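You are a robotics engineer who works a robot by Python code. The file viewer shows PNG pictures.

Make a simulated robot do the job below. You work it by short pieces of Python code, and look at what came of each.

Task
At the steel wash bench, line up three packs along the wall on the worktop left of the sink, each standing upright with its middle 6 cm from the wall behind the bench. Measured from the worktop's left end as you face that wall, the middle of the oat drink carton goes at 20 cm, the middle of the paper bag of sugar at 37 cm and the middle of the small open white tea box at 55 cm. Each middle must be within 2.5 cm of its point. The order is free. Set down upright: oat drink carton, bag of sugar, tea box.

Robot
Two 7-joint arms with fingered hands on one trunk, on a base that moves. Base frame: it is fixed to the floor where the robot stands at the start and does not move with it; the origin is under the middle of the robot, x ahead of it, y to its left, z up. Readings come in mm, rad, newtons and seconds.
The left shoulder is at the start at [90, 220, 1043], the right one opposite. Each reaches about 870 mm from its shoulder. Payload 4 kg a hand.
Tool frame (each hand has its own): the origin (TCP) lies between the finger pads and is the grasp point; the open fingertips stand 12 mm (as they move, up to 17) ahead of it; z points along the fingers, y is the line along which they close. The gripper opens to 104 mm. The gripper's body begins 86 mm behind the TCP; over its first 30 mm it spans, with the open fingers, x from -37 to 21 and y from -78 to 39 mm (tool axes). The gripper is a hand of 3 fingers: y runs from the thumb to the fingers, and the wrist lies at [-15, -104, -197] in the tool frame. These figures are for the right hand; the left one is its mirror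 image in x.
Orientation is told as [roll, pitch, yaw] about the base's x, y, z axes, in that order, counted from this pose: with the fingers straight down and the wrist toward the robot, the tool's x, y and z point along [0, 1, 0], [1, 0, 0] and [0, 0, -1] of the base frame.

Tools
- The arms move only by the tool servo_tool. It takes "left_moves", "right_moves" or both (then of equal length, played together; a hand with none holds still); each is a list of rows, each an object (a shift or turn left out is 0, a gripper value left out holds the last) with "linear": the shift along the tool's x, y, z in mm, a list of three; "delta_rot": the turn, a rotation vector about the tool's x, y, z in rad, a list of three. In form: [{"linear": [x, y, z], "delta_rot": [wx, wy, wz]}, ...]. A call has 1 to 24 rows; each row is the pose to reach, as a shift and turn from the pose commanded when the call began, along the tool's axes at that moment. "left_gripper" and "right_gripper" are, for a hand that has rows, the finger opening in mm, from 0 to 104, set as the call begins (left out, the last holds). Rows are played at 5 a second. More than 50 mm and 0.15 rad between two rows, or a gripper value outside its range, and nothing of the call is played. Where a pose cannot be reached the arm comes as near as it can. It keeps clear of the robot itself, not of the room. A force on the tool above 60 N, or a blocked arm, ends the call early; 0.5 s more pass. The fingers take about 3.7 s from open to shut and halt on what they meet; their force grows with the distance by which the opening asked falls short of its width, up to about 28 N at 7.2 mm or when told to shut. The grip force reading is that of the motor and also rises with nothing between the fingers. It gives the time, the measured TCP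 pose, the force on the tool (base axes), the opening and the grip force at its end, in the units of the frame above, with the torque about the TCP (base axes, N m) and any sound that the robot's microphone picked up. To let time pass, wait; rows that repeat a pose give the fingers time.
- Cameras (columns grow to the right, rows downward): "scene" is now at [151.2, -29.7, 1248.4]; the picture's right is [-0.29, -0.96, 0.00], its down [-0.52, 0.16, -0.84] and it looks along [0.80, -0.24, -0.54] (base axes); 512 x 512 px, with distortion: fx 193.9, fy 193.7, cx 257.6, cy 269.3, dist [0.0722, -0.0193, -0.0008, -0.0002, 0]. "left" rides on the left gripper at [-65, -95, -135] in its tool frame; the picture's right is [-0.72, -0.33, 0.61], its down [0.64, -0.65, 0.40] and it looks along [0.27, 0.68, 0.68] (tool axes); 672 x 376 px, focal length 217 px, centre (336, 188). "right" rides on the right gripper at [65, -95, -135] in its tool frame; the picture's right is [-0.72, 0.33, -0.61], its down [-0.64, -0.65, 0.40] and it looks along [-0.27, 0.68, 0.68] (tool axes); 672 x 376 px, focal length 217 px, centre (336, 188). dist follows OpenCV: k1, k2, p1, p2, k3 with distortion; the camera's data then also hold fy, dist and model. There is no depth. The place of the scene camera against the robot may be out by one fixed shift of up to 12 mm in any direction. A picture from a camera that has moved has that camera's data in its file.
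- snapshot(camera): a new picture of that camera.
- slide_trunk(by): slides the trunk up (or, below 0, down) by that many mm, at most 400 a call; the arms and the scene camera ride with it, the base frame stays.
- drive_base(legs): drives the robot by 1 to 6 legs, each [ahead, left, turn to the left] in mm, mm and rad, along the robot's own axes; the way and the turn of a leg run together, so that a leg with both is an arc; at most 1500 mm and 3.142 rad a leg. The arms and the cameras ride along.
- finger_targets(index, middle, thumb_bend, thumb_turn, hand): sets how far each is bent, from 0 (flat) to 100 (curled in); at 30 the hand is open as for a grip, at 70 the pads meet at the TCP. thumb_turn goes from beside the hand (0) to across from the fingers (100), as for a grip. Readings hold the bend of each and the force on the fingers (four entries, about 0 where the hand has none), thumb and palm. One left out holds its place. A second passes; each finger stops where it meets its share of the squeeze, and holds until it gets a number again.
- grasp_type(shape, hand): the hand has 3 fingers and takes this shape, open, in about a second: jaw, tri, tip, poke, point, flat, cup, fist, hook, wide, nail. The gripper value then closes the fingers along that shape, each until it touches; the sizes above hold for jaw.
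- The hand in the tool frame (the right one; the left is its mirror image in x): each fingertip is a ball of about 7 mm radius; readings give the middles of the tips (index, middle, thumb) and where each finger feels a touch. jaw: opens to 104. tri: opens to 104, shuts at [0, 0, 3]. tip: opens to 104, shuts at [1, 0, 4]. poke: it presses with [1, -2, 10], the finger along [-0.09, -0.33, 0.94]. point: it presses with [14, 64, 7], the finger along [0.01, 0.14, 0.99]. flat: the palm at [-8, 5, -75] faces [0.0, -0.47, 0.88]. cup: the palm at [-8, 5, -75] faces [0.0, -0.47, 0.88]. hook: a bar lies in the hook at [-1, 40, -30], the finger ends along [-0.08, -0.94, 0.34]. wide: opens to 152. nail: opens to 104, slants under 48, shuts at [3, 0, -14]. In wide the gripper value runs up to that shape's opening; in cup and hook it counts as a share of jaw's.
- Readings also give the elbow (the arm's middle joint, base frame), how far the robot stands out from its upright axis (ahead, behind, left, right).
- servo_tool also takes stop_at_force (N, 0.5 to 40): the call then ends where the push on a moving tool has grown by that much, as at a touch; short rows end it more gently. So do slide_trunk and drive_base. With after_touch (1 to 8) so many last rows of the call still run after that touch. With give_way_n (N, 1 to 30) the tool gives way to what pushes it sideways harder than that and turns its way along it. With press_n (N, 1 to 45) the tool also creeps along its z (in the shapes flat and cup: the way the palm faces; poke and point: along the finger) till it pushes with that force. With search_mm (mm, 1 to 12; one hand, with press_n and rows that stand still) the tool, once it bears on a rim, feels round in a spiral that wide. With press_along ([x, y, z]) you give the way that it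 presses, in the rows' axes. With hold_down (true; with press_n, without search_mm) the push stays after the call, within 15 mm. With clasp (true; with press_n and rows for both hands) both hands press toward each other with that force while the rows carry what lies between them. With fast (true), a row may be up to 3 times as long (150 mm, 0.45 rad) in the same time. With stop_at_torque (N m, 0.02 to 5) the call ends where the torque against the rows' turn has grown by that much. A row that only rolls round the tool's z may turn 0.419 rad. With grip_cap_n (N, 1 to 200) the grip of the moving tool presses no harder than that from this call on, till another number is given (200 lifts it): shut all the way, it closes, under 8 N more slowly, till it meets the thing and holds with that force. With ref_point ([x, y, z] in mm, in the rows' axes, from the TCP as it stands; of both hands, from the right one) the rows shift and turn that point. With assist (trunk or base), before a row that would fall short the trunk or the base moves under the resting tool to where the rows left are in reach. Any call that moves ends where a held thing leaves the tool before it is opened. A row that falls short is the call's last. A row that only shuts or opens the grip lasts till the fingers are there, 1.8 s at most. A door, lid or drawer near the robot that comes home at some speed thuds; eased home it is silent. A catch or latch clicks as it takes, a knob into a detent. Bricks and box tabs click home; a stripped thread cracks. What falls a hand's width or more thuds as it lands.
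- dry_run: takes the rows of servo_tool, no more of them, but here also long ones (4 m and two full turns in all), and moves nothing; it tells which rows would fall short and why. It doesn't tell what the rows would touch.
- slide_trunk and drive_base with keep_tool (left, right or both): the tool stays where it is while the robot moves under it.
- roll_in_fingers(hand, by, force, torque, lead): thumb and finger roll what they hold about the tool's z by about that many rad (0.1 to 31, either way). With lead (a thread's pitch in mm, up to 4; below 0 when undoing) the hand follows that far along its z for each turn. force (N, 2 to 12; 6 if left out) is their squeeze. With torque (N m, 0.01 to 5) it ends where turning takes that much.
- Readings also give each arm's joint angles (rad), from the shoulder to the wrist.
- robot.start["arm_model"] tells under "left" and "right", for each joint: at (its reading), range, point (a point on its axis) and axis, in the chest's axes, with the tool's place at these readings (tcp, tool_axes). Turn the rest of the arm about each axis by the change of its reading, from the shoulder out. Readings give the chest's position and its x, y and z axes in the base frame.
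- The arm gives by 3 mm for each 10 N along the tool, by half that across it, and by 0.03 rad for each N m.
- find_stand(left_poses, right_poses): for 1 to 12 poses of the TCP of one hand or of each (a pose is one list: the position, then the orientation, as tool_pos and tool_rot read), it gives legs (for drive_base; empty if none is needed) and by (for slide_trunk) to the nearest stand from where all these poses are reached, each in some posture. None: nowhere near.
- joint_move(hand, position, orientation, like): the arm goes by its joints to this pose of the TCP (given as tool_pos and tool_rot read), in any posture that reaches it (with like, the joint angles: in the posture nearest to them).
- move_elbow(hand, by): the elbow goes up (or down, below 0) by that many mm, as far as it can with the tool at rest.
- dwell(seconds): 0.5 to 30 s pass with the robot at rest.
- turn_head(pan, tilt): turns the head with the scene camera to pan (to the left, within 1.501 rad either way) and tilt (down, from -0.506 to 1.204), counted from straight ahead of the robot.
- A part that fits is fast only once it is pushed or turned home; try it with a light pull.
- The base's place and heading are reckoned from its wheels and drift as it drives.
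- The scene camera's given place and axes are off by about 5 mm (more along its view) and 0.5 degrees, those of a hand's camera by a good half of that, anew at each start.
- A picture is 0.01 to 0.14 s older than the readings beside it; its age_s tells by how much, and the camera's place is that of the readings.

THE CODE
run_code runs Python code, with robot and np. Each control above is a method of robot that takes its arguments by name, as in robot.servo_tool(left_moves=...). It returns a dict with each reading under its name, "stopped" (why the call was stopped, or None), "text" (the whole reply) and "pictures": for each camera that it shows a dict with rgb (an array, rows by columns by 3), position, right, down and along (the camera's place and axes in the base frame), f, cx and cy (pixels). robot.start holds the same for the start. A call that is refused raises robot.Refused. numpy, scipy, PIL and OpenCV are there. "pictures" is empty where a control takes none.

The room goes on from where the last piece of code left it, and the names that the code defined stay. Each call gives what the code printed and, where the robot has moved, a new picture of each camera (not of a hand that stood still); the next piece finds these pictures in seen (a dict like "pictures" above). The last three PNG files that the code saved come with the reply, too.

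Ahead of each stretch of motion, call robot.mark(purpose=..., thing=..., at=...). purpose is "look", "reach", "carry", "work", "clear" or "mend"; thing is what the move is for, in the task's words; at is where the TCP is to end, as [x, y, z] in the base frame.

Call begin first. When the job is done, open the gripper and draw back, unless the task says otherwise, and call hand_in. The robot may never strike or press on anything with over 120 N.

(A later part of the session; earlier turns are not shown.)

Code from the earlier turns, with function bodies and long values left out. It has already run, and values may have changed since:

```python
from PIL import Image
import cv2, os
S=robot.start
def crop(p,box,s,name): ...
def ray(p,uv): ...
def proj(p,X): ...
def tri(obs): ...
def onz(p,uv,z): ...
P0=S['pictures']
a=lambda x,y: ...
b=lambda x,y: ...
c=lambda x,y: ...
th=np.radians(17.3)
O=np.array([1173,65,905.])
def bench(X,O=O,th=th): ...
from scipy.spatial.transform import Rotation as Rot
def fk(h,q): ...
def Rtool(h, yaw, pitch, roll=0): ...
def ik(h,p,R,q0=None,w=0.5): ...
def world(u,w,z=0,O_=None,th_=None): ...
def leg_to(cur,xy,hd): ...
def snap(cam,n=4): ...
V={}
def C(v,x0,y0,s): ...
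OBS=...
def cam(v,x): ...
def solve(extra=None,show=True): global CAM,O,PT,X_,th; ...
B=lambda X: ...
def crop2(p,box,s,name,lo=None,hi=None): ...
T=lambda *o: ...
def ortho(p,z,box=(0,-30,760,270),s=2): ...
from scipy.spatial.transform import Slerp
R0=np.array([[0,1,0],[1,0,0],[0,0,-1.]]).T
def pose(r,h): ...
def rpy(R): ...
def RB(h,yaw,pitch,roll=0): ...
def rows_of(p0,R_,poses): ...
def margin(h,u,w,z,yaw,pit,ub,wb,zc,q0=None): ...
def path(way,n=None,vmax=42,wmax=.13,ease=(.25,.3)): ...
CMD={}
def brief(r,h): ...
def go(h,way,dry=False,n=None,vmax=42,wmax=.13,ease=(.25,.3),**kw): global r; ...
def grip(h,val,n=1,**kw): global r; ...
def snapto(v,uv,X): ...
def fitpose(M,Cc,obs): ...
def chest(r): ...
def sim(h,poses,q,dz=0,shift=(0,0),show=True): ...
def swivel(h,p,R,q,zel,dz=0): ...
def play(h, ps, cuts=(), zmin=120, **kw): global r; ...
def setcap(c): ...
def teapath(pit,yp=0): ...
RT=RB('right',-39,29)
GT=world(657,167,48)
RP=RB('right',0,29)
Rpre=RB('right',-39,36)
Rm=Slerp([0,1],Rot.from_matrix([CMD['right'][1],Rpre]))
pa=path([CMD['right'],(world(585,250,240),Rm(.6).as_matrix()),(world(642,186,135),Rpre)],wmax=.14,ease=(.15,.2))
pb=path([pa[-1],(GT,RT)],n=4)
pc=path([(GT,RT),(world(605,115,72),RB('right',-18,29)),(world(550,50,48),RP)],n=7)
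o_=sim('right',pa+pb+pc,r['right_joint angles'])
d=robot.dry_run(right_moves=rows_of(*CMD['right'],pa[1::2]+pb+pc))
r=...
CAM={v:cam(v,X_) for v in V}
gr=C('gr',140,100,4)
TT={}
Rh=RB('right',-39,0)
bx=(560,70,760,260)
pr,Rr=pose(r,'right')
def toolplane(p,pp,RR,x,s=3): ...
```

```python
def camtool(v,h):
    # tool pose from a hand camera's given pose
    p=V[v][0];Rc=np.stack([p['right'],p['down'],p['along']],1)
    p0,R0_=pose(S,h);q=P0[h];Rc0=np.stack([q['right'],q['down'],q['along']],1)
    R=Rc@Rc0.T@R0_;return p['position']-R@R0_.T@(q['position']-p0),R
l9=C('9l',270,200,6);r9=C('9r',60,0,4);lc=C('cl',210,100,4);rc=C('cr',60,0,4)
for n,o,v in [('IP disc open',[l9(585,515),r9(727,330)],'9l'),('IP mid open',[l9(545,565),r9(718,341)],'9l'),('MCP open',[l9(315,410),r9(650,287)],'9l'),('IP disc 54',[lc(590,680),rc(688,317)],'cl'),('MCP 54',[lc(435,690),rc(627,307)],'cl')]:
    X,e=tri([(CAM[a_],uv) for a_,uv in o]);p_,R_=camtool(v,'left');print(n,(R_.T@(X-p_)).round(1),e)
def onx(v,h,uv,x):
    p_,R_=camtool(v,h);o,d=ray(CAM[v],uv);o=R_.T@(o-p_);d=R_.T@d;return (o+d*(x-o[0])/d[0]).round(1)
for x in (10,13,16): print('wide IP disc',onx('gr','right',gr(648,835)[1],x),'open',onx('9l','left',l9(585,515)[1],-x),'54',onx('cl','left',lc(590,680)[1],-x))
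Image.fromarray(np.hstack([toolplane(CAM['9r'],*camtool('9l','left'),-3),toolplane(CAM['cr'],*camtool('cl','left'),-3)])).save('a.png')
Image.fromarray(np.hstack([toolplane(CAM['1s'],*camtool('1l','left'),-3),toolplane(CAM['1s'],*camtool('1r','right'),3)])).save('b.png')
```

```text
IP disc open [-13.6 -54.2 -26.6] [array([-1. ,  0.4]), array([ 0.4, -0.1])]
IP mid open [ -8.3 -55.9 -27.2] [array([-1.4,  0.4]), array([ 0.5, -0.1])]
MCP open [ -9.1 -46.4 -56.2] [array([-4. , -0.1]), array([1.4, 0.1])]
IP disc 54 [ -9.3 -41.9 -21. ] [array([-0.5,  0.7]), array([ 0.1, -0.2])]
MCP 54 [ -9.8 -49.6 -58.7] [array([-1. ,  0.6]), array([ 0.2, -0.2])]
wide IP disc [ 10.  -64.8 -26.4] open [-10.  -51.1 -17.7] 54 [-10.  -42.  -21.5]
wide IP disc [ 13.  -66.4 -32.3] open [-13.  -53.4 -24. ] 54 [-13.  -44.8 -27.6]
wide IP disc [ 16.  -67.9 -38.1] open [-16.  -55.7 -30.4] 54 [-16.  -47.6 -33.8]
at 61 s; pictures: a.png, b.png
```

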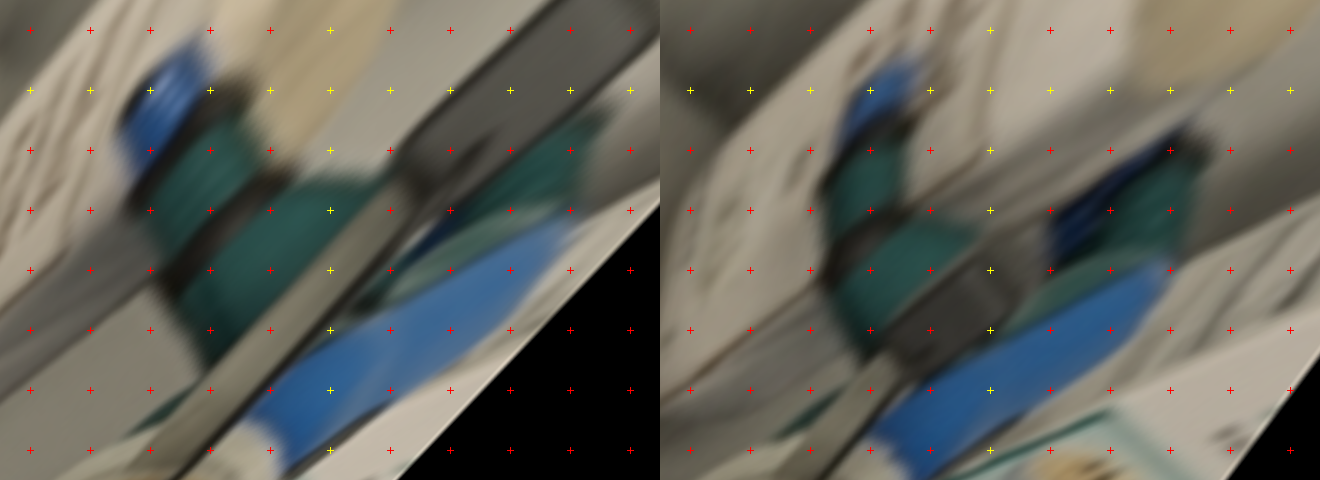

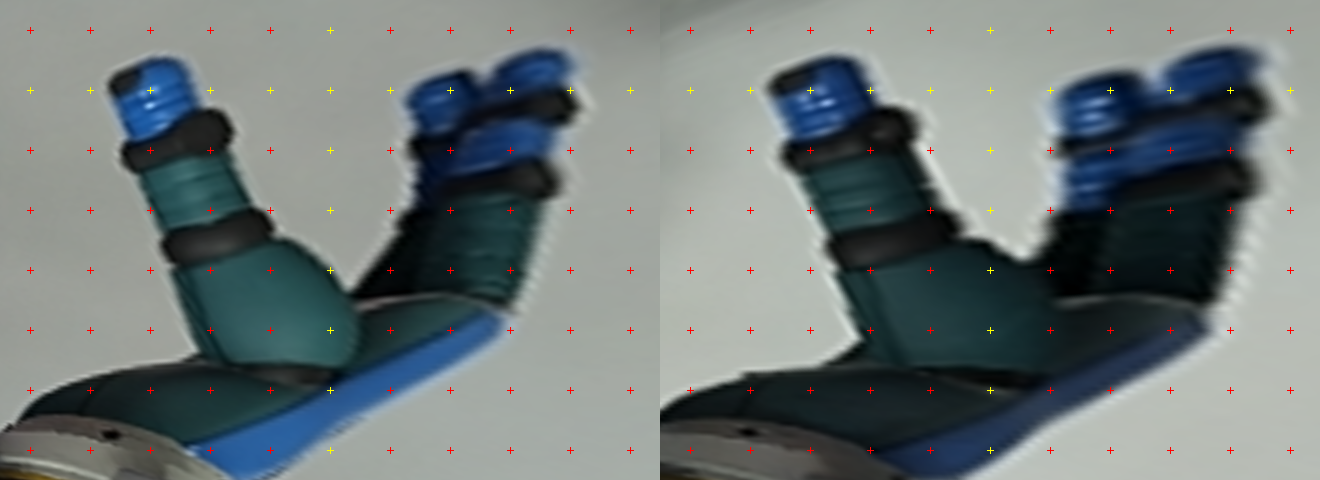

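```python
def RTop(yaw,t):
    return Rot.from_euler('xyz',[0,-np.radians(t),th+np.radians(yaw)]).as_matrix()@R0
CMD['right']=pose(r,'right');print(B(O+RTop(0,24)[:,2]),B(O+RTop(0,24)[:,1]))
for t in (20,22,24,27):
    RT=RTop(-39,t);GT=world(662,163,55);RP=RTop(0,t)
    pa=path([CMD['right'],(world(653,174,128),RT)],wmax=.14,ease=(.15,.2))
    pb=path([pa[-1],(GT,RT)],n=3);pc=path([(GT,RT),(world(610,110,78),RTop(-18,t)),(world(553,49,55),RP)],n=6)
    print(t,len(pa));o_=sim('right',pa+pb+pc,r['right_joint angles'])
    print('lowest tip',min(B(p+R@tp)[2] for p,R in pa for tp in ([6,59,3],[-11,59,4],[0,-60,2])).round())
    print(robot.dry_run(right_moves=rows_of(*CMD['right'],pa[::-1][::2][::-1]+pb+pc))['text'])
```

```text
[-0.    -0.407 -0.914] [-0.    -0.914  0.407]
20 15
  elbow z [203, 201, 200, 201, 203, 206, 210, 215, 221, 227, 233, 240, 245, 249, 250, 241, 227, 219, 223, 229, 233, 235, 236, 241]
  err 0.0 q end [ 1.26  0.52 -0.83  0.38  1.07 -0.5   0.09] elbow end [555. 534. 242.] wrist [568. 215. 205.]
lowest tip 104.0
every row is in reach
right fingertips at the last pose, as now bent (base frame): [[1354.0, -437.0, 1008.0], [1361.0, -452.0, 1006.0], [1208.0, -491.0, 950.0]]
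22 15
  elbow z [203, 201, 200, 201, 203, 206, 210, 215, 220, 226, 233, 239, 245, 248, 250, 241, 227, 219, 222, 229, 233, 235, 234, 236]
  err 0.0 q end [ 1.23  0.57 -0.91  0.48  1.04 -0.46  0.22] elbow end [571. 539. 236.] wrist [568. 220. 199.]
lowest tip 102.0
every row is in reach
right fingertips at the last pose, as now bent (base frame): [[1353.0, -437.0, 1010.0], [1360.0, -453.0, 1009.0], [1209.0, -491.0, 947.0]]
24 15
  elbow z [203, 201, 200, 201, 203, 205, 209, 214, 220, 226, 232, 238, 244, 248, 249, 240, 226, 218, 222, 229, 233, 235, 235, 234]
  err 0.0 q end [ 1.22  0.61 -1.    0.55  1.01 -0.42  0.34] elbow end [583. 543. 235.] wrist [568. 225. 193.]
lowest tip 101.0
every row is in reach
right fingertips at the last pose, as now bent (base frame): [[1351.0, -438.0, 1013.0], [1358.0, -453.0, 1011.0], [1209.0, -491.0, 945.0]]
27 15
  elbow z [203, 201, 200, 200, 202, 205, 209, 213, 219, 225, 231, 238, 244, 247, 249, 240, 226, 217, 221, 228, 233, 235, 236, 236]
  err 0.0 q end [ 1.22  0.66 -1.14  0.63  0.92 -0.35  0.56] elbow end [597. 547. 237.] wrist [568. 232. 183.]
lowest tip 98.0
every row is in reach
right fingertips at the last pose, as now bent (base frame): [[1349.0, -439.0, 1016.0], [1356.0, -454.0, 1015.0], [1211.0, -490.0, 940.0]]
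at 61 s; pictures: scene
```

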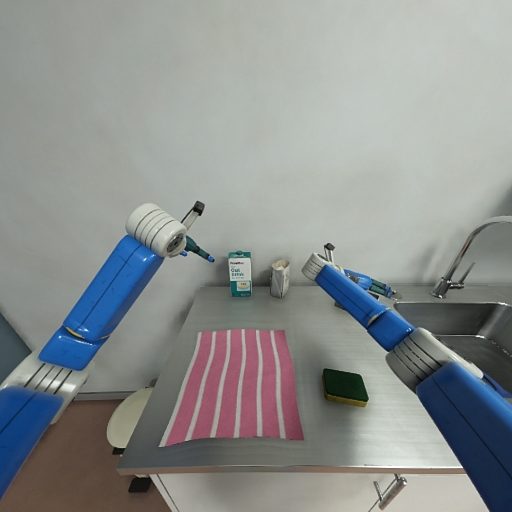

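```python
t=20;RT=RTop(-39,t);GT=world(662,163,55);RP=RTop(0,t)
robot.mark(purpose="reach",thing="small open white tea box",at=GT.round().tolist())
r=robot.grasp_type(shape='jaw',hand='right')
pa=path([CMD['right'],(world(655,172,125),RT)],wmax=.14,ease=(.15,.2))
play('right',pa,zmin=130,right_gripper=88)
for k_ in ('scene','right'): V['h'+k_[0]]=(snap(k_),k_,2)
CAM={v:cam(v,X_) for v in V}
bx=(540,-30,800,260)
Image.fromarray(np.vstack([np.hstack([ortho(CAM[v],z,bx) for v in ('er','hr','gr')]) for z in (1,83)])).save('a.png')
crop(V['hr'][0],(160,100,460,376),4,'b.png')
```

```text
elbow z [203, 201, 200, 201, 203, 206, 210, 215, 220, 226, 232, 239, 244, 248, 249]
  err 0.0 q end [ 1.07  0.98 -0.88  1.34  0.43 -1.31  1.28] elbow end [694. 602. 249.] wrist [562. 310. 275.]
t 65.3 stopped None | tcp [655.8 173.1 125.8] yaw -39.0 pitch 69.7 ytilt 20.3
  F [-0.8, -0.3, 0.3] M [-0.01, 0.0, 0.0] gap 86.7 grip 0.1 [0.0, 0.0, 0.0, 0.0, 0.0, 0.1] [[6.2, 51.3, 4.8], [-11.2, 51.4, 3.8], [-0.2, -52.5, 2.6]]
  q [1.068, 0.995, -0.867, 1.365, 0.435, -1.319, 1.274] elbow [698. 605. 250.] chest [363.0, -462.1, 1195.8] [355.3, -460.2, 0.311]
  > right joints allow a turn about the tool's z of: [1.222, -1.92]
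  > stops so far: 1
at 65 s; pictures: scene, right, a.png, b.png
```

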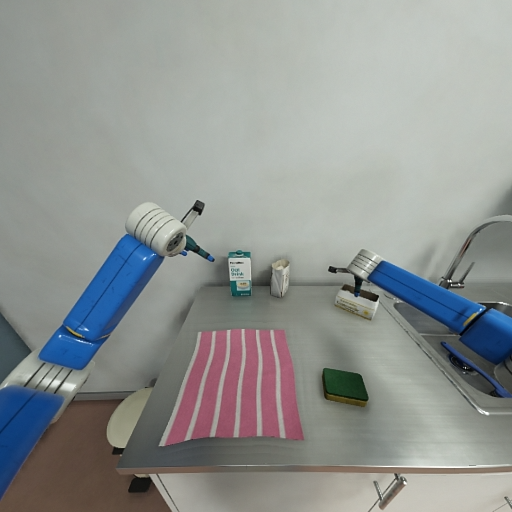

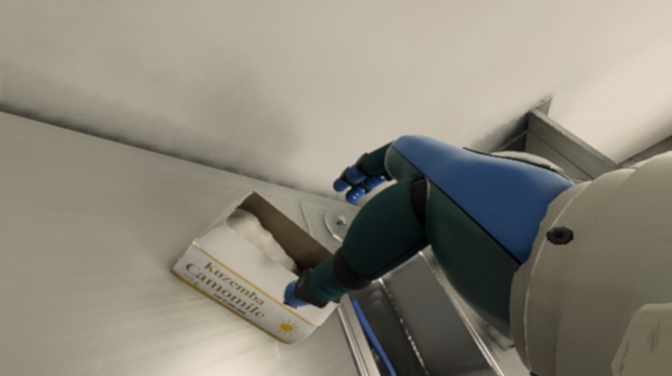

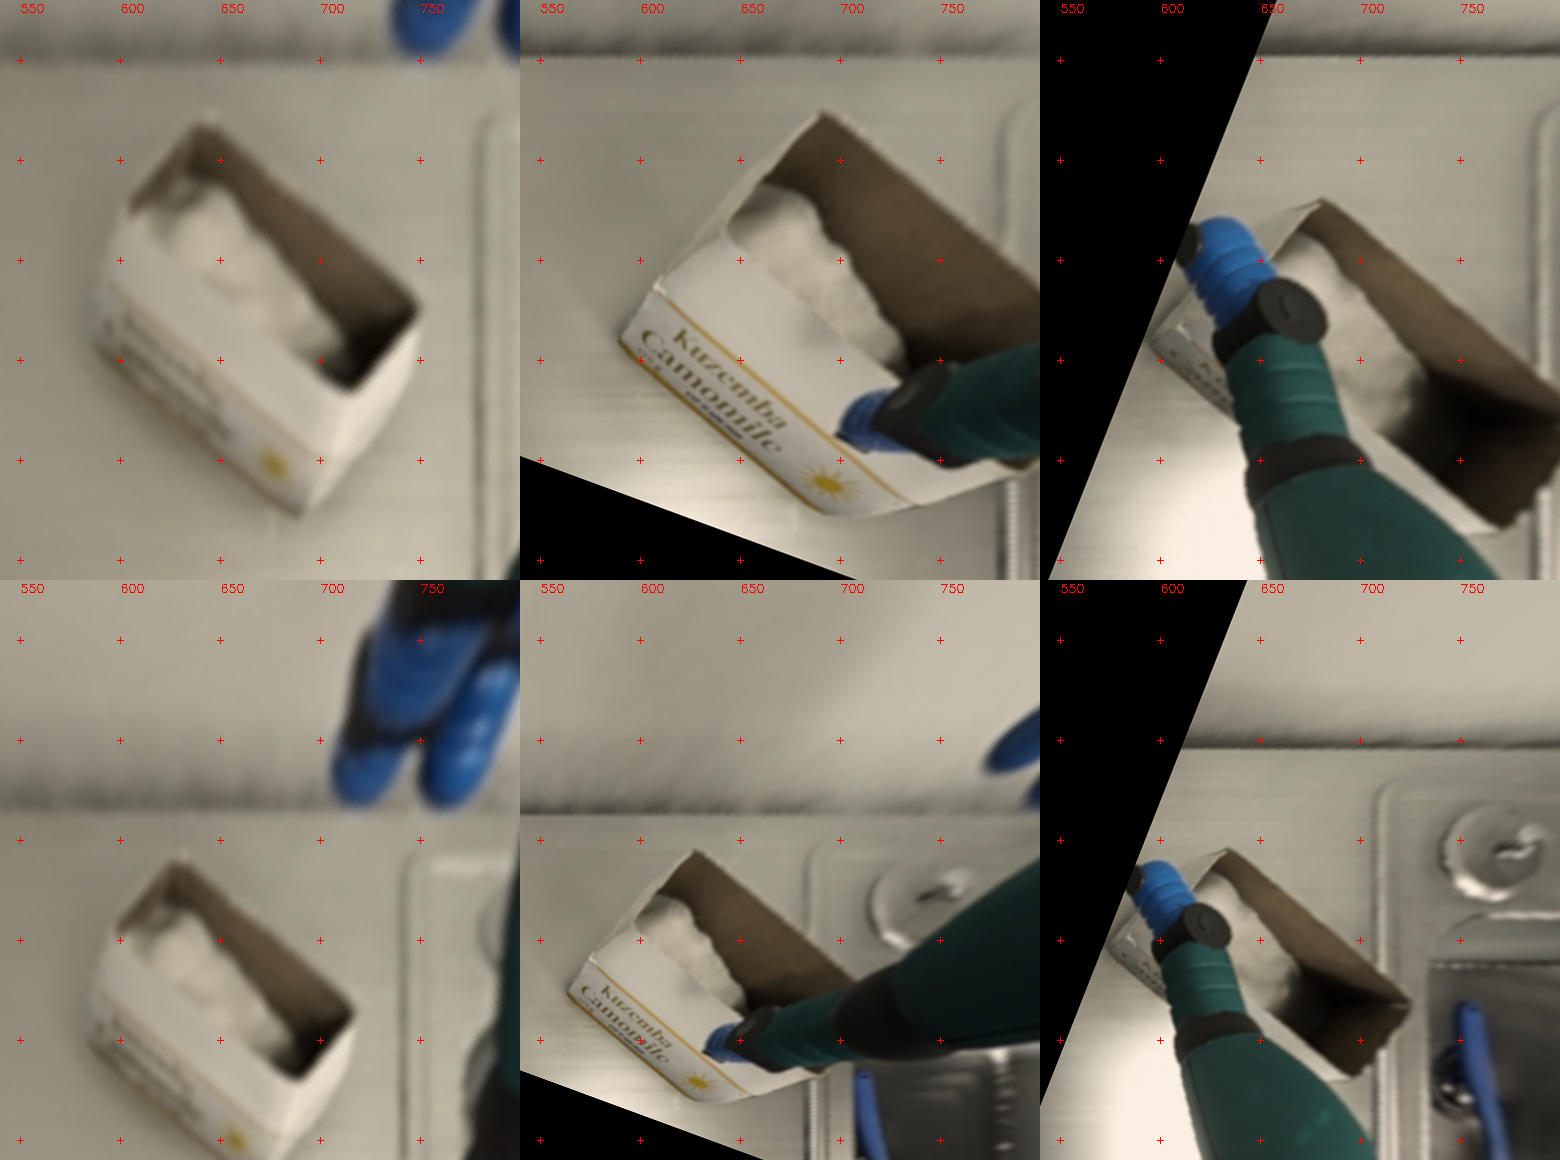

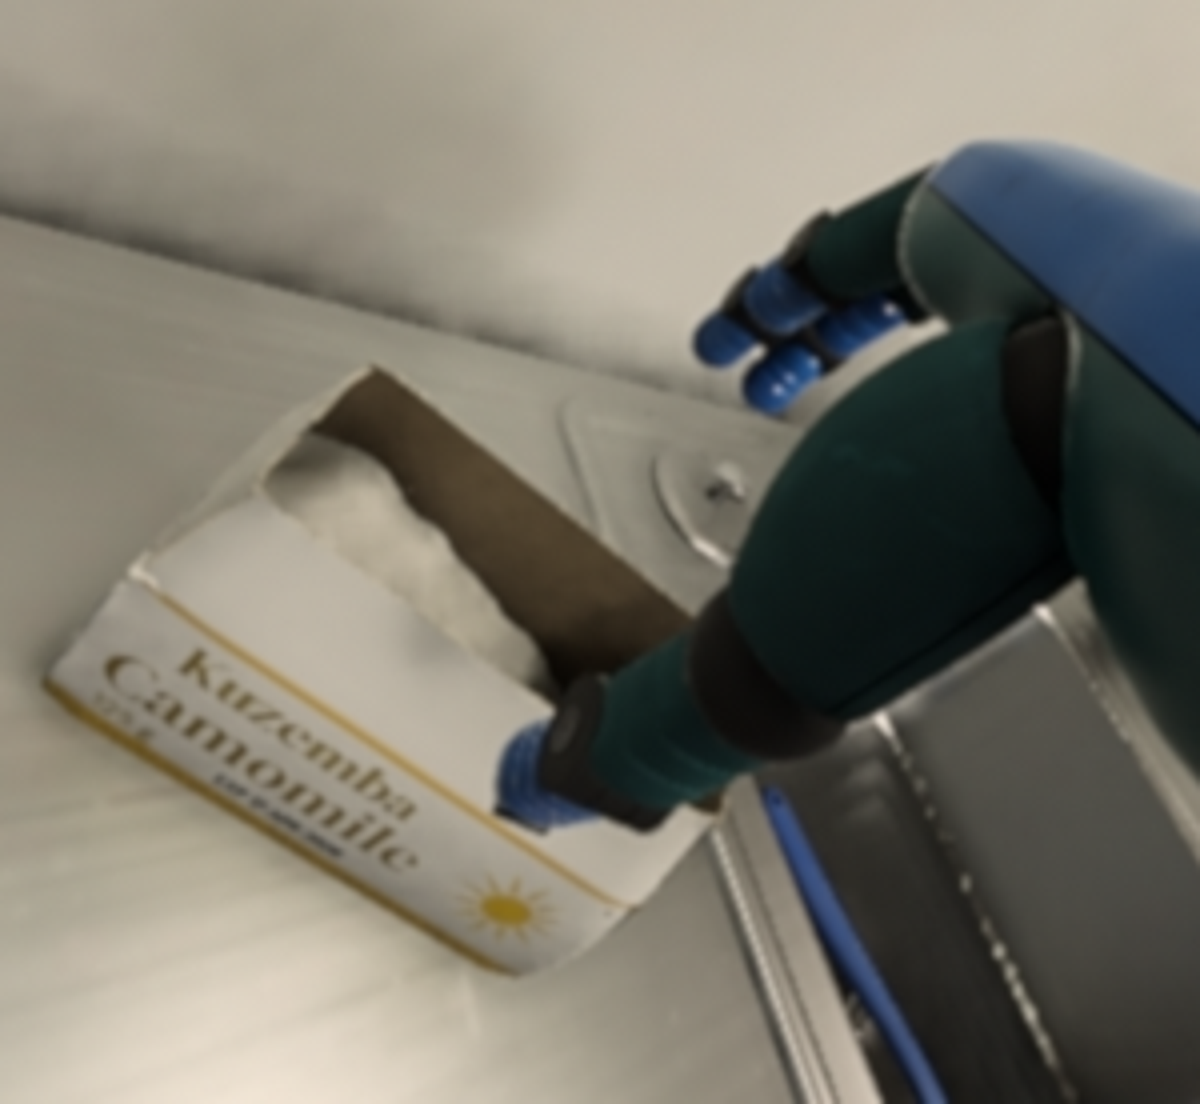

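```python
GT=world(659.5,162.5,55);CMD['right']=pose(r,'right');RT=RTop(-39.3,t)
robot.mark(purpose="reach",thing="small open white tea box",at=GT.round().tolist())
ok=play('right',path([CMD['right'],(world(658.5,164,92),RT),(GT,RT)],vmax=18),zmin=130)
if ok and max(r['right_finger forces'])<.6:
    V['ir']=(snap('right',2),'right',2)
    grip('right',38,1,grip_cap_n=5)
    V['jr']=(snap('right',2),'right',2)
    crop(V['ir'][0],(130,40,460,376),3,'a.png');crop(V['jr'][0],(130,40,460,376),3,'b.png')
```

```text
elbow z [245, 239, 232, 225, 219, 217]
  err 0.0 q end [ 1.01  0.91 -0.91  1.24  0.35 -1.21  1.34] elbow end [683. 600. 218.] wrist [566. 300. 205.]
t 66.8 stopped None | tcp [659.7 161.1  54.4] yaw -39.2 pitch 69.9 ytilt 20.1
  F [0.0, 0.0, -0.9] M [0.02, 0.02, 0.02] gap 86.8 grip 0.0 [0.0, 0.0, 0.0, 0.0, 0.4, 0.0] [[6.2, 51.3, 4.8], [-11.2, 51.4, 3.8], [-0.2, -52.5, 2.6]]
  q [1.011, 0.916, -0.922, 1.248, 0.356, -1.21, 1.351] elbow [682. 599. 219.] chest [362.5, -462.8, 1195.1] [355.3, -460.2, 0.311]
  > right_touch: [-, -, [0.1, -45.0, 5.3]]
  > right joints allow a turn about the tool's z of: [1.047, -1.745]
  > stops so far: 1
t 68.2 stopped None | tcp [659.8 161.2  54.4] yaw -39.2 pitch 70.1 ytilt 19.9
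  F [0.0, 0.5, 0.1] M [0.03, 0.06, -0.02] gap 68.1 grip 5.1 [2.7, 0.1, 0.0, 0.0, 2.9, 0.0] [[5.1, 35.0, 3.8], [-11.7, 35.3, 3.6], [-0.2, -46.1, 4.3]]
  q [1.011, 0.916, -0.922, 1.246, 0.356, -1.21, 1.351] elbow [682. 599. 219.] chest [362.4, -462.7, 1195.1] [355.3, -460.2, 0.311]
  > left_mean force: [0.12, -0.02, -0.15]
  > right_mean force: [-0.19, 0.13, 0.11]
  > right_touch: [[6.6, 30.5, 0.8], -, [0.0, -40.2, 6.3]]
  > right joints allow a turn about the tool's z of: [1.047, -1.745]
  > stops so far: 1
at 68 s; pictures: scene, right, a.png, b.png
```

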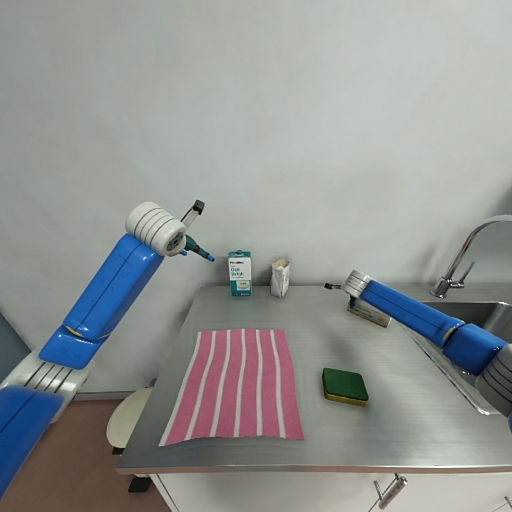

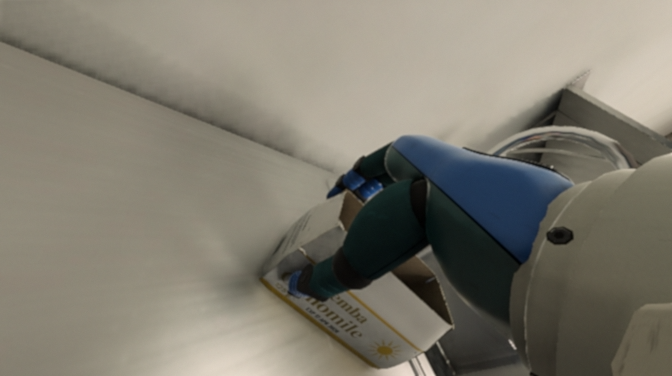

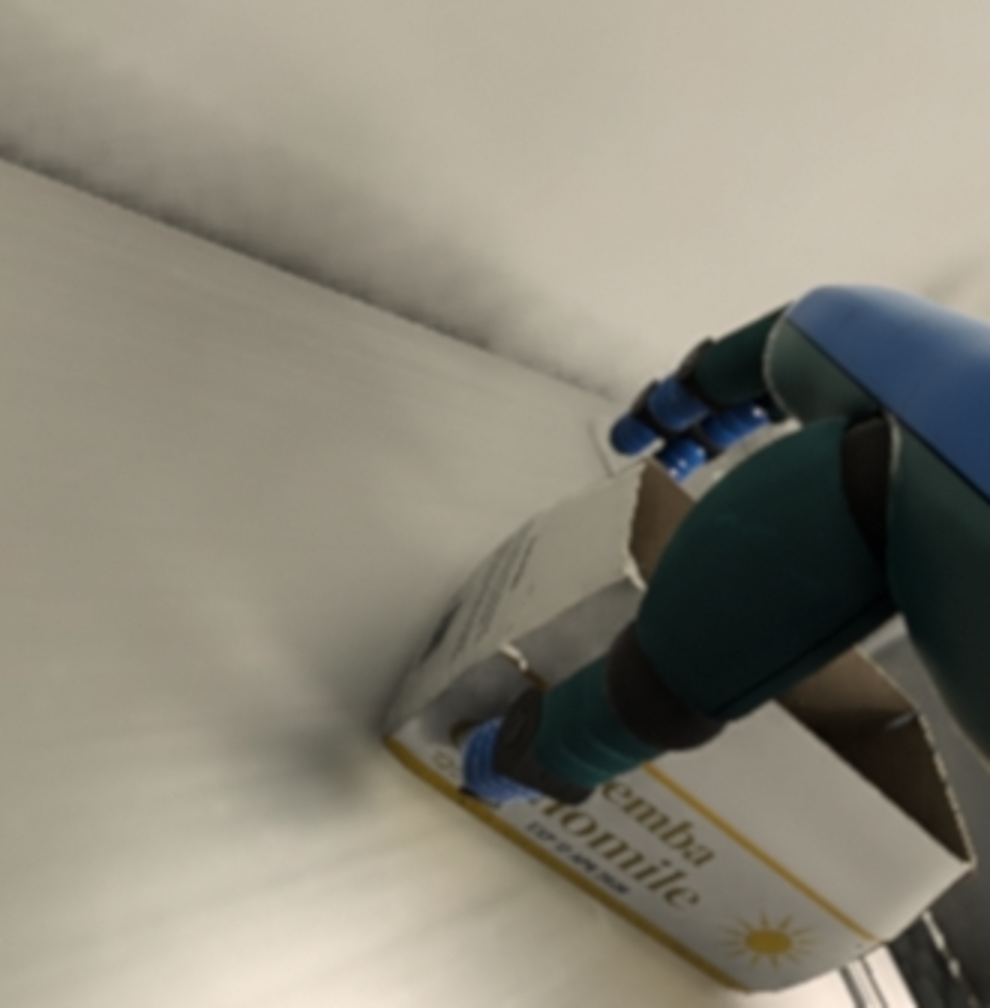

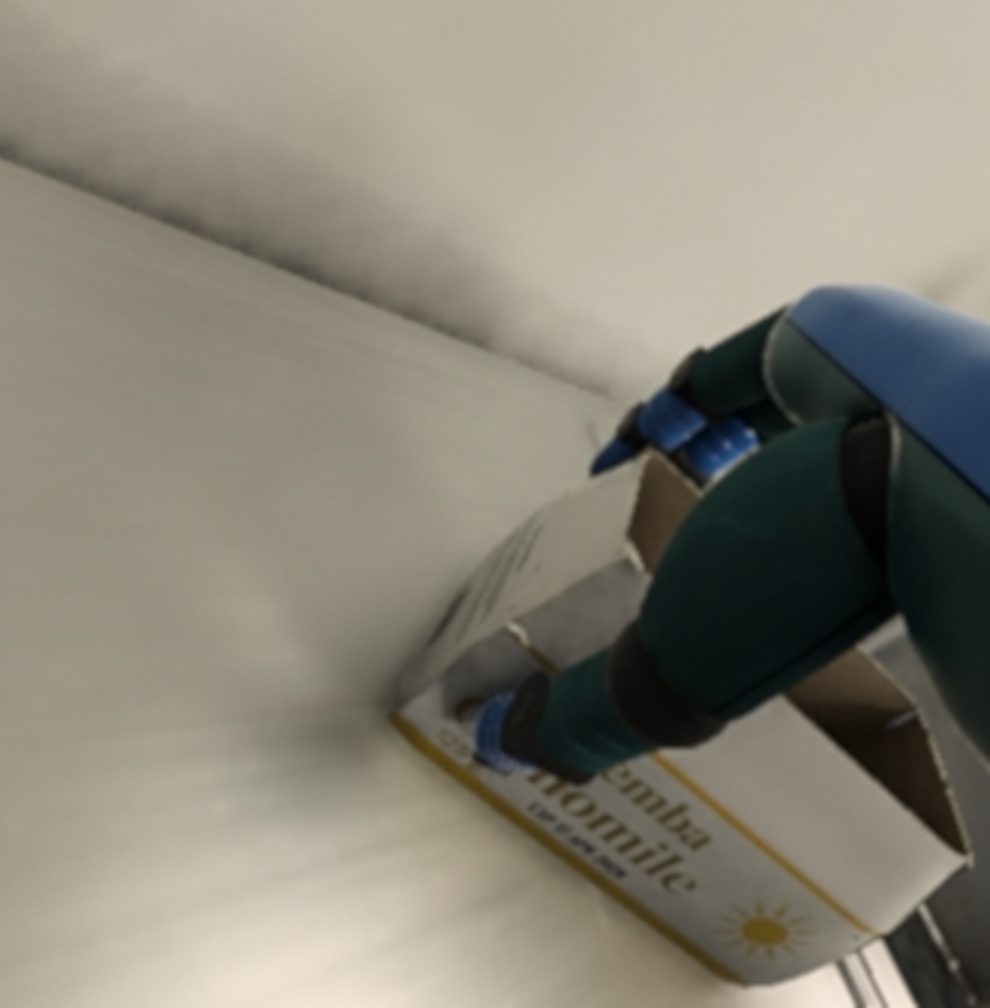

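```python
RP=RTop(1.5,t);tT=world(551,47,55)
robot.mark(purpose="carry",thing="small open white tea box",at=tT.round().tolist())
ps=path([CMD['right'],(world(659,162,67),RT),(world(610,112,80),RTop(-17,t)),(world(552,53,67),RP)],vmax=22,wmax=.09,ease=(.35,.3))
k=next(i for i,(p,_) in enumerate(ps) if B(p)[2]>66)+1
ok=play('right',ps[:k],zmin=130,grip_cap_n=7)
V['kr']=(snap('right',2),'right',2)
g=lambda v:cv2.cvtColor(V[v][0]['rgb'],cv2.COLOR_RGB2GRAY)
m_=cv2.matchTemplate(g('kr'),g('jr')[305:360,330:400],cv2.TM_CCOEFF_NORMED);_,sc_,_,loc=cv2.minMaxLoc(m_);sh_=np.array(loc)-[330,305];print('shift in hand px',sh_,sc_)
if ok and sc_>.6 and np.abs(sh_).max()<8 and r['right_finger forces'][4]>2:
    play('right',ps[k:],zmin=130)
V['lr']=(snap('right',2),'right',2);crop(V['lr'][0],(130,40,460,376),3,'a.png')
```

```text
elbow z [219, 222, 226]
  err 0.0 q end [ 1.04  0.92 -0.92  1.24  0.38 -1.2   1.31] elbow end [683. 597. 226.] wrist [566. 298. 222.]
t 69.2 stopped None | tcp [654.  157.6  70.9] yaw -37.4 pitch 70.1 ytilt 19.9
  F [-0.7, 0.4, -0.7] M [0.06, -0.02, -0.04] gap 63.1 grip 7.2 [3.9, 1.4, 0.1, 0.0, 5.3, 0.0] [[5.7, 33.1, 5.2], [-11.2, 34.3, 3.6], [0.1, -44.4, 2.9]]
  q [1.033, 0.922, -0.909, 1.25, 0.382, -1.21, 1.307] elbow [686. 597. 227.] chest [362.7, -462.8, 1195.1] [355.3, -460.2, 0.311]
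  > right_touch: [[6.2, 27.7, 2.2], [-10.8, 28.2, 1.8], [0.1, -39.6, 5.2]]
  > right joints allow a turn about the tool's z of: [1.047, -1.745]
  > stops so far: 1
shift in hand px [-11  -3] 0.8147911429405212
at 69 s; pictures: scene, right, a.png
```

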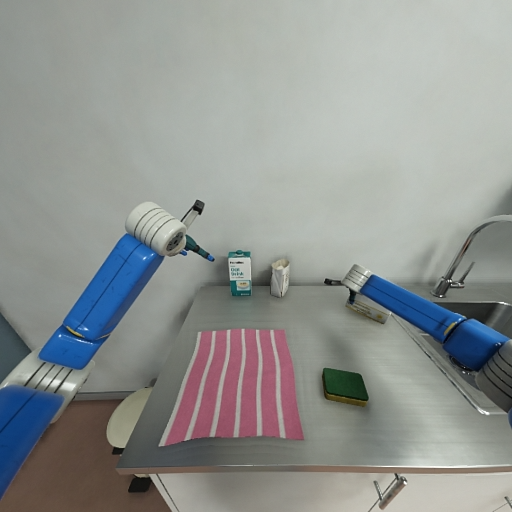

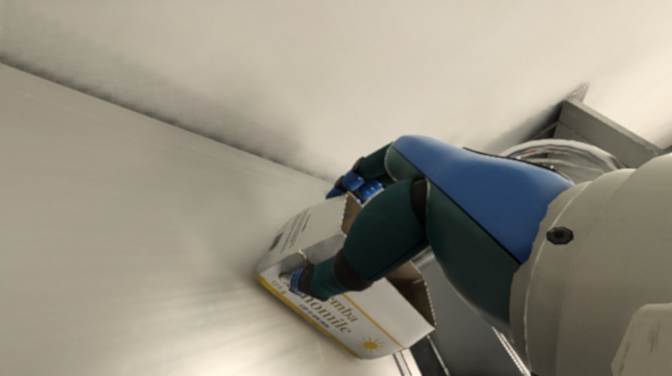

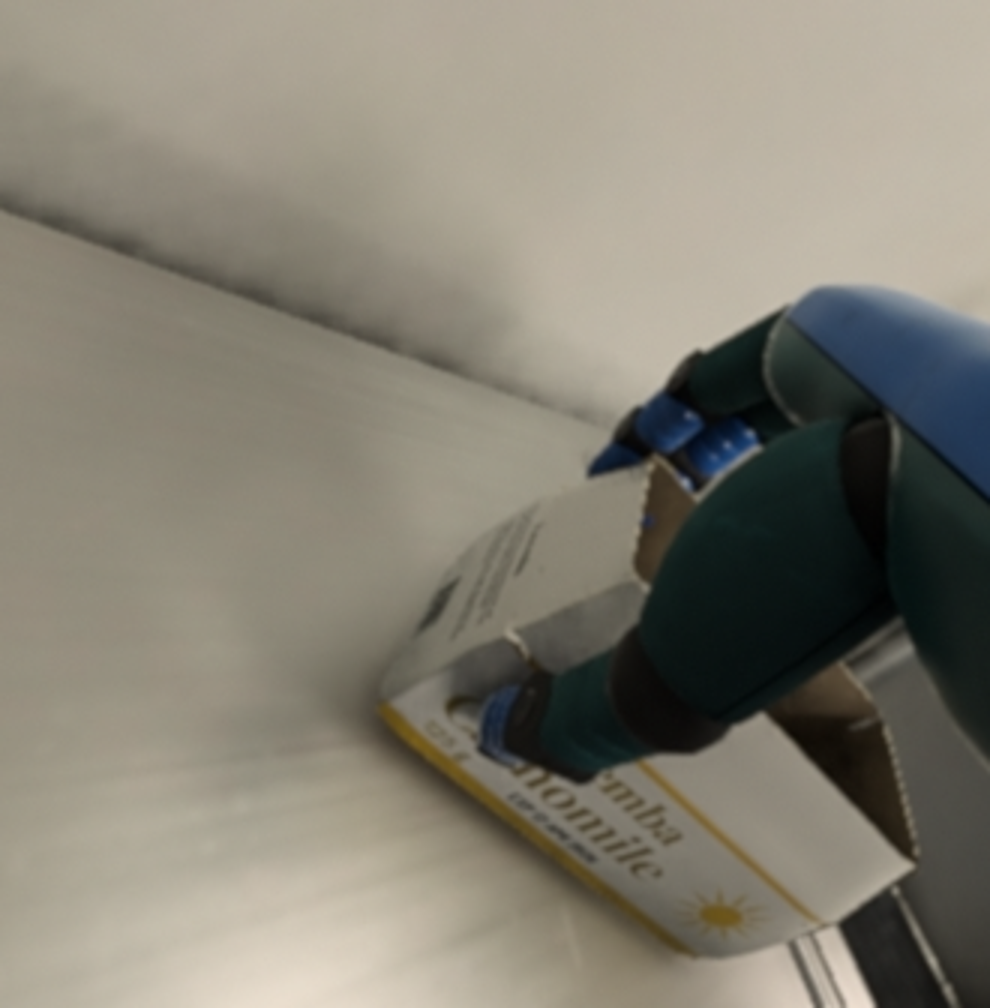

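```python
CAM={v:cam(v,X_) for v in V};hr=C('hr',160,100,4)
off=world(1.5,-3,0)-O
MT=np.array([snapto('hr',hr(*q)[1],X+o_) for q,X,o_ in [((41,683),PT['tbFL'],off),((524,976),PT['tbFR'],off),((722,815),PT['ttFR'],off),((373,365),TT['ttBL'],off*0),((507,911),PT['tflow'],off),((262,487),PT['ttFL'],off)]])
print(np.array([B(x) for x in MT]).round(1))
CT=world(658.5,163,42)
ir=C('ir',130,40,3);jr=C('jr',130,40,3);lr=C('lr',130,40,3)
fitpose(MT,CT,list(enumerate([ir(384,740),ir(748,994),ir(975,863),ir(649,456),ir(769,941),ir(628,573)])))
fitpose(MT,CT,list(enumerate([jr(389,717),jr(750,986),jr(971,858),jr(650,449),jr(764,932),jr(630,555)])))
cl_,Rl_=fitpose(MT,CT,list(enumerate([lr(377,708),lr(697,957),lr(917,864),lr(656,455),lr(721,916),lr(635,579)])))
```

```text
[[588.5 140.4   1.1]
 [692.9 227.6   2.8]
 [692.4 217.2  81.6]
 [626.2 104.9  83.5]
 [670.3 215.4  30.7]
 [596.1 142.   84.1]]
centre [693.7 200.7  41.2] up [-0.018  0.001  1.   ] dyaw -2.1 res 1.6
centre [695.7 198.4  41.5] up [-0.022  0.004  1.   ] dyaw -4.0 res 0.9
centre [692.  189.   49.2] up [0.04  0.107 0.993] dyaw 0.9 res 1.8
at 69 s; pictures: none, as the robot has not moved
```

```python
V['ls']=(snap('scene'),'scene',2);CAM={v:cam(v,X_) for v in V}
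bx=(540,60,840,330)
Image.fromarray(np.vstack([np.hstack([ortho(CAM[v],1,bx) for v in vs]) for vs in (('hs','ls'),('hr','ir'))])).save('a.png')
pr,Rr=pose(r,'right');print('box middle in tool frame',(Rr.T@(cl_-pr)).round(1));print(np.array([B(x) for x in (MT-CT)@Rl_.T+cl_]).round(1))
```

```text
box middle in tool frame [-49.3  -8.8  19.8]
[[620.1 163.4  13.8]
 [725.6 248.4   2. ]
 [728.1 246.6  81.4]
 [660.6 136.3  97.9]
 [704.  239.6  31.9]
 [631.  173.8  95.7]]
at 69 s; pictures: a.png
```

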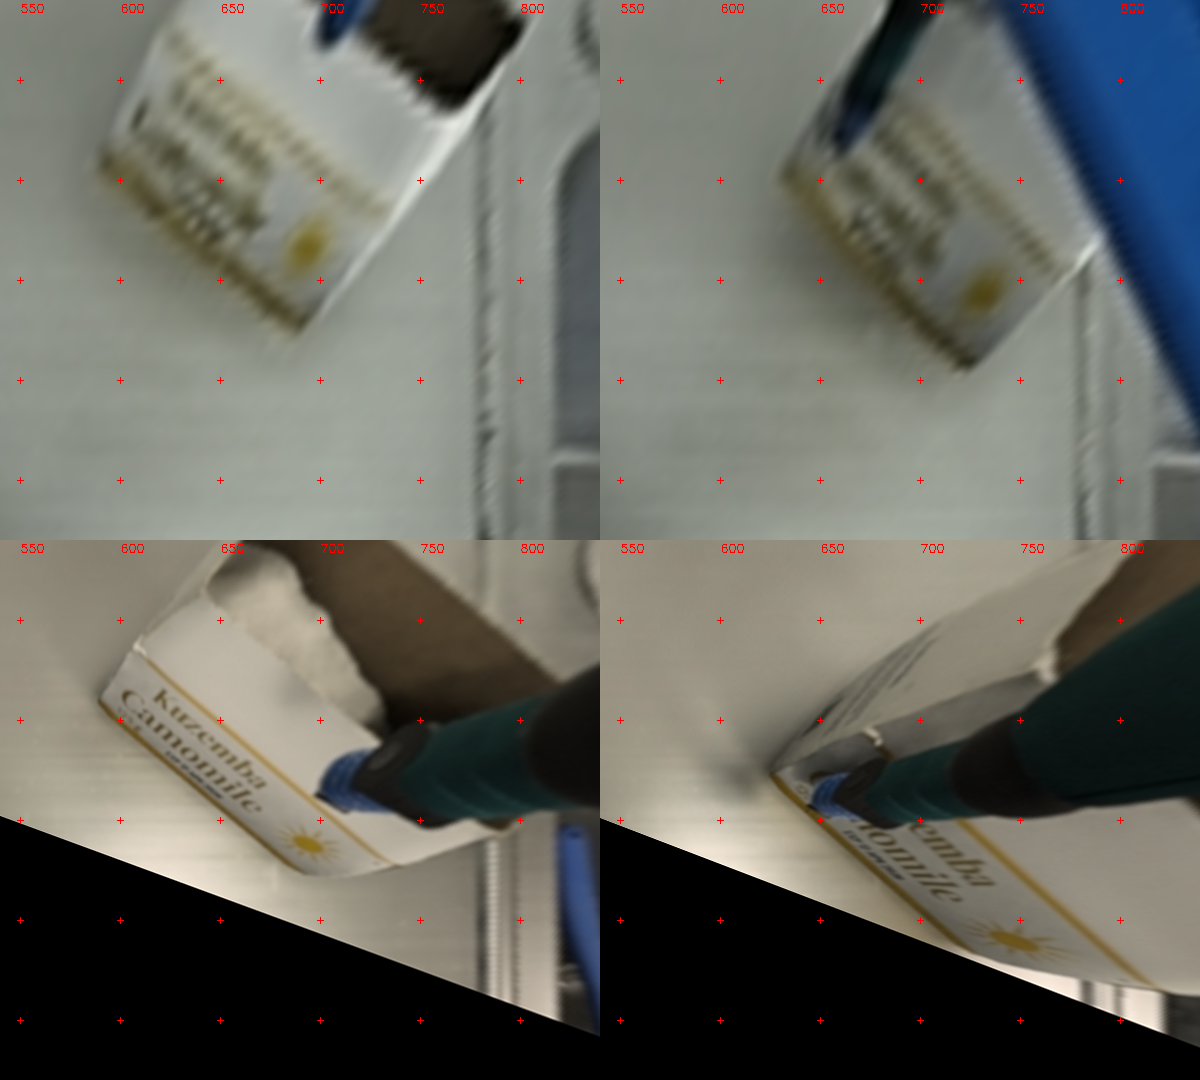

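```python
Rn=RTop(-38.5,t);pn=world(657,162,55)
robot.mark(purpose="mend",thing="small open white tea box",at=pn.round().tolist())
play('right',path([CMD['right'],(pn,Rn)],n=4),zmin=130)
grip('right',100,1)
V['mr']=(snap('right',2),'right',2);crop(V['mr'][0],(130,40,480,376),3,'a.png')
```

```text
elbow z [223, 221, 218, 217]
  err 0.0 q end [ 1.01  0.91 -0.92  1.24  0.36 -1.2   1.34] elbow end [683. 600. 218.] wrist [566. 301. 205.]
t 70.4 stopped None | tcp [657.1 160.2  57.1] yaw -38.2 pitch 70.2 ytilt 19.8
  F [1.3, 0.5, 2.4] M [0.03, 0.11, -0.01] gap 63.0 grip 6.9 [5.2, 1.5, 0.1, 0.1, 5.5, 0.0] [[5.9, 33.9, 4.1], [-11.2, 34.3, 3.6], [0.1, -44.4, 2.9]]
  q [1.009, 0.915, -0.909, 1.25, 0.361, -1.201, 1.33] elbow [683. 601. 217.] chest [362.4, -462.1, 1195.6] [355.4, -460.2, 0.311]
  > right_touch: [[6.8, 28.7, 2.3], [-10.8, 27.9, 1.4], [-0.3, -38.0, 5.1]]
  > right joints allow a turn about the tool's z of: [1.047, -1.745]
  > stops so far: 1
t 71.7 stopped None | tcp [657.4 160.6  54.5] yaw -38.2 pitch 70.2 ytilt 19.8
  F [-0.9, -0.6, -0.9] M [-0.01, 0.03, -0.01] gap 96.0 grip 0.0 [0.0, 0.1, 0.0, 0.1, 0.0, 0.0] [[5.9, 56.7, 2.5], [-11.2, 56.5, 4.0], [0.4, -58.2, 2.4]]
  q [1.007, 0.915, -0.911, 1.25, 0.36, -1.201, 1.333] elbow [683. 601. 219.] chest [362.9, -462.4, 1195.5] [355.3, -460.2, 0.311]
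  > left_mean force: [-0.03, 0.02, 0.06]
  > right_mean force: [0.44, -0.02, 0.96]
  > right joints allow a turn about the tool's z of: [1.047, -1.745]
  > stops so far: 1
at 72 s; pictures: scene, right, a.png
```

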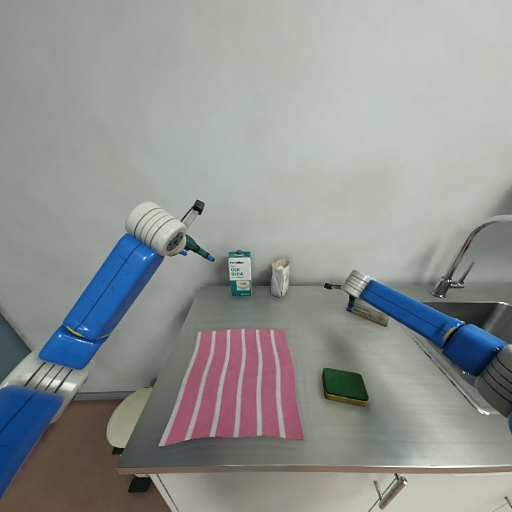

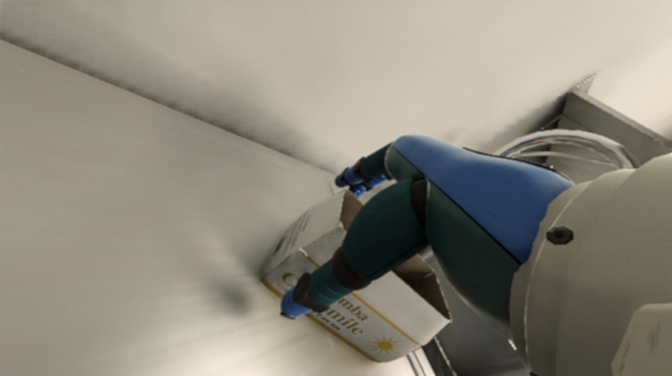

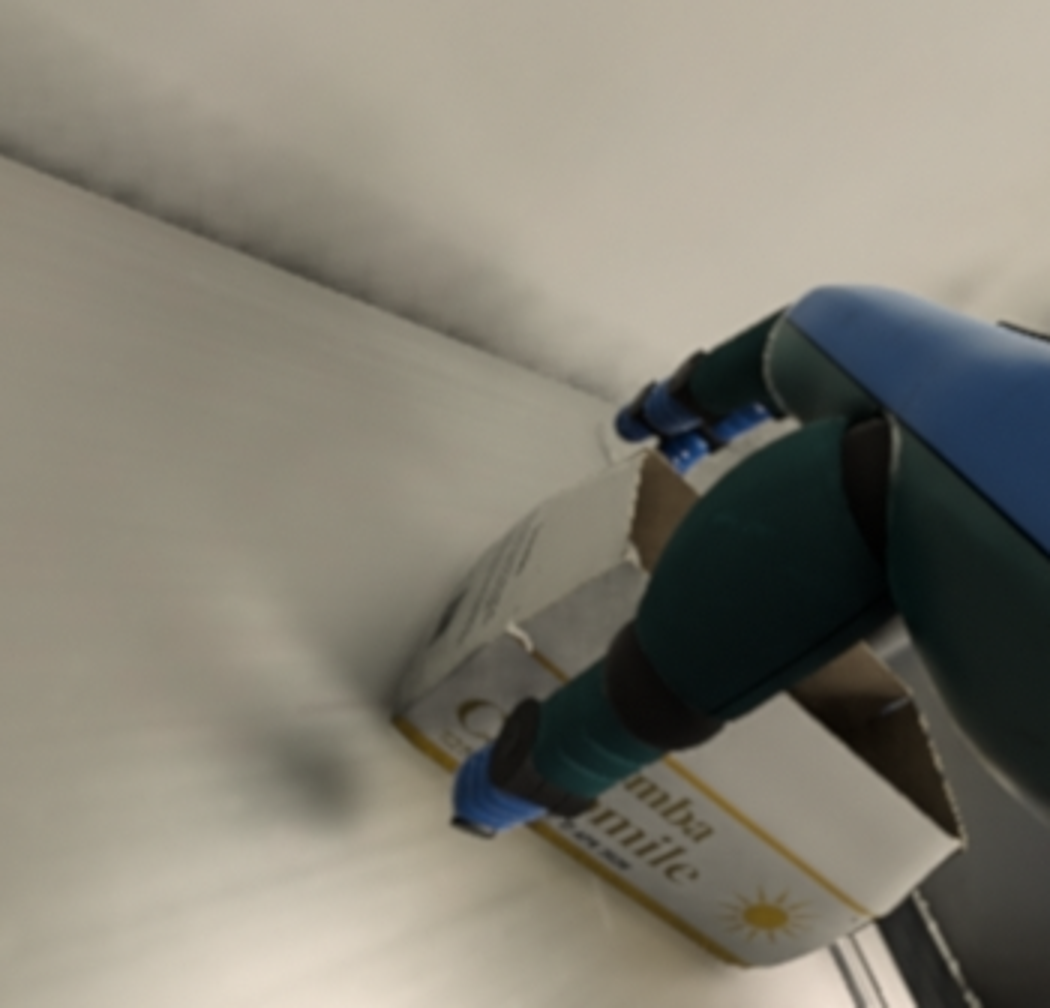

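```python
mr=C('mr',130,40,3)
cm,Rm_=fitpose(MT,CT,list(enumerate([mr(391,722),mr(750,968),mr(966,843),mr(652,448),mr(765,916),mr(631,557)])))
yb=-39.7+np.degrees(Rot.from_matrix(Rm_).as_rotvec()[2]);bm=B(cm);print('box yaw',yb)
RT2=RTop(yb,t);GT2=world(bm[0],bm[1],55)
robot.mark(purpose="mend",thing="small open white tea box",at=GT2.round().tolist())
ok=play('right',path([CMD['right'],((CMD['right'][0]+GT2)/2+[0,0,3],RT2),(GT2,RT2)],n=6),zmin=130)
V['nr']=(snap('right',2),'right',2)
def flower(v,X):
    c_=cam(v,X_);uv=proj(c_,X)[0];im=c_['rgb'].astype(float);y_=cv2.GaussianBlur(im[...,0]+im[...,1]-2*im[...,2],(0,0),3)
    j,i=np.unravel_index(np.argmax(y_[200:,150:470]),y_[200:,150:470].shape);return uv,np.array([i+150.5,j+200.5])
e_,f_=flower('nr',Rm_@(MT[4]-CT)+cm);print('flower expected/found',e_,f_)
if ok and np.linalg.norm(e_-f_)<7 and max(r['right_finger forces'])<.3:
    grip('right',45,1,grip_cap_n=7)
V['or']=(snap('right',2),'right',2);crop(V['or'][0],(130,40,480,376),3,'a.png')
```

```text
centre [694.3 195.3  41.4] up [-0.022  0.008  1.   ] dyaw -0.7 res 1.1
box yaw -40.431389282316
  elbow z [217, 218, 219, 220, 220, 220]
  err 0.0 q end [ 0.93  1.03 -0.89  1.38  0.37 -1.22  1.37] elbow end [716. 630. 221.] wrist [598. 331. 205.]
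t 74.0 stopped None | tcp [694.2 195.4  54.6] yaw -40.0 pitch 70.2 ytilt 19.8
  F [0.2, -0.4, -0.7] M [-0.01, 0.03, 0.02] gap 96.0 grip 0.1 [0.0, 0.0, 0.0, 0.0, 0.0, 0.1] [[5.9, 56.7, 2.5], [-11.2, 56.5, 4.0], [0.4, -58.2, 2.4]]
  q [0.935, 1.04, -0.897, 1.386, 0.387, -1.223, 1.375] elbow [717. 632. 223.] chest [362.9, -462.6, 1195.3] [355.3, -460.2, 0.311]
  > right joints allow a turn about the tool's z of: [1.222, -1.047]
  > stops so far: 1
flower expected/found [342.711 309.638] [343.5 309.5]
t 75.5 stopped None | tcp [694.7 195.1  54.4] yaw -40.0 pitch 70.2 ytilt 19.8
  F [-0.1, -0.3, -0.5] M [0.0, 0.04, 0.05] gap 62.2 grip 7.2 [4.1, 1.9, 0.0, 0.0, 5.6, 0.0] [[5.9, 39.7, 4.2], [-11.3, 38.6, 3.5], [0.2, -39.5, 3.0]]
  q [0.935, 1.042, -0.897, 1.384, 0.389, -1.222, 1.374] elbow [717. 632. 223.] chest [362.4, -462.1, 1194.6] [355.3, -460.2, 0.311]
  > left_mean force: [0.11, 0.04, -0.16]
  > right_mean force: [-0.07, 0.02, 0.2]
  > right_touch: [[7.1, 39.3, -12.0], [-11.3, 33.5, 2.2], [-0.1, -33.9, 5.9]]
  > right joints allow a turn about the tool's z of: [1.222, -1.047]
  > stops so far: 1
at 76 s; pictures: scene, right, a.png
```

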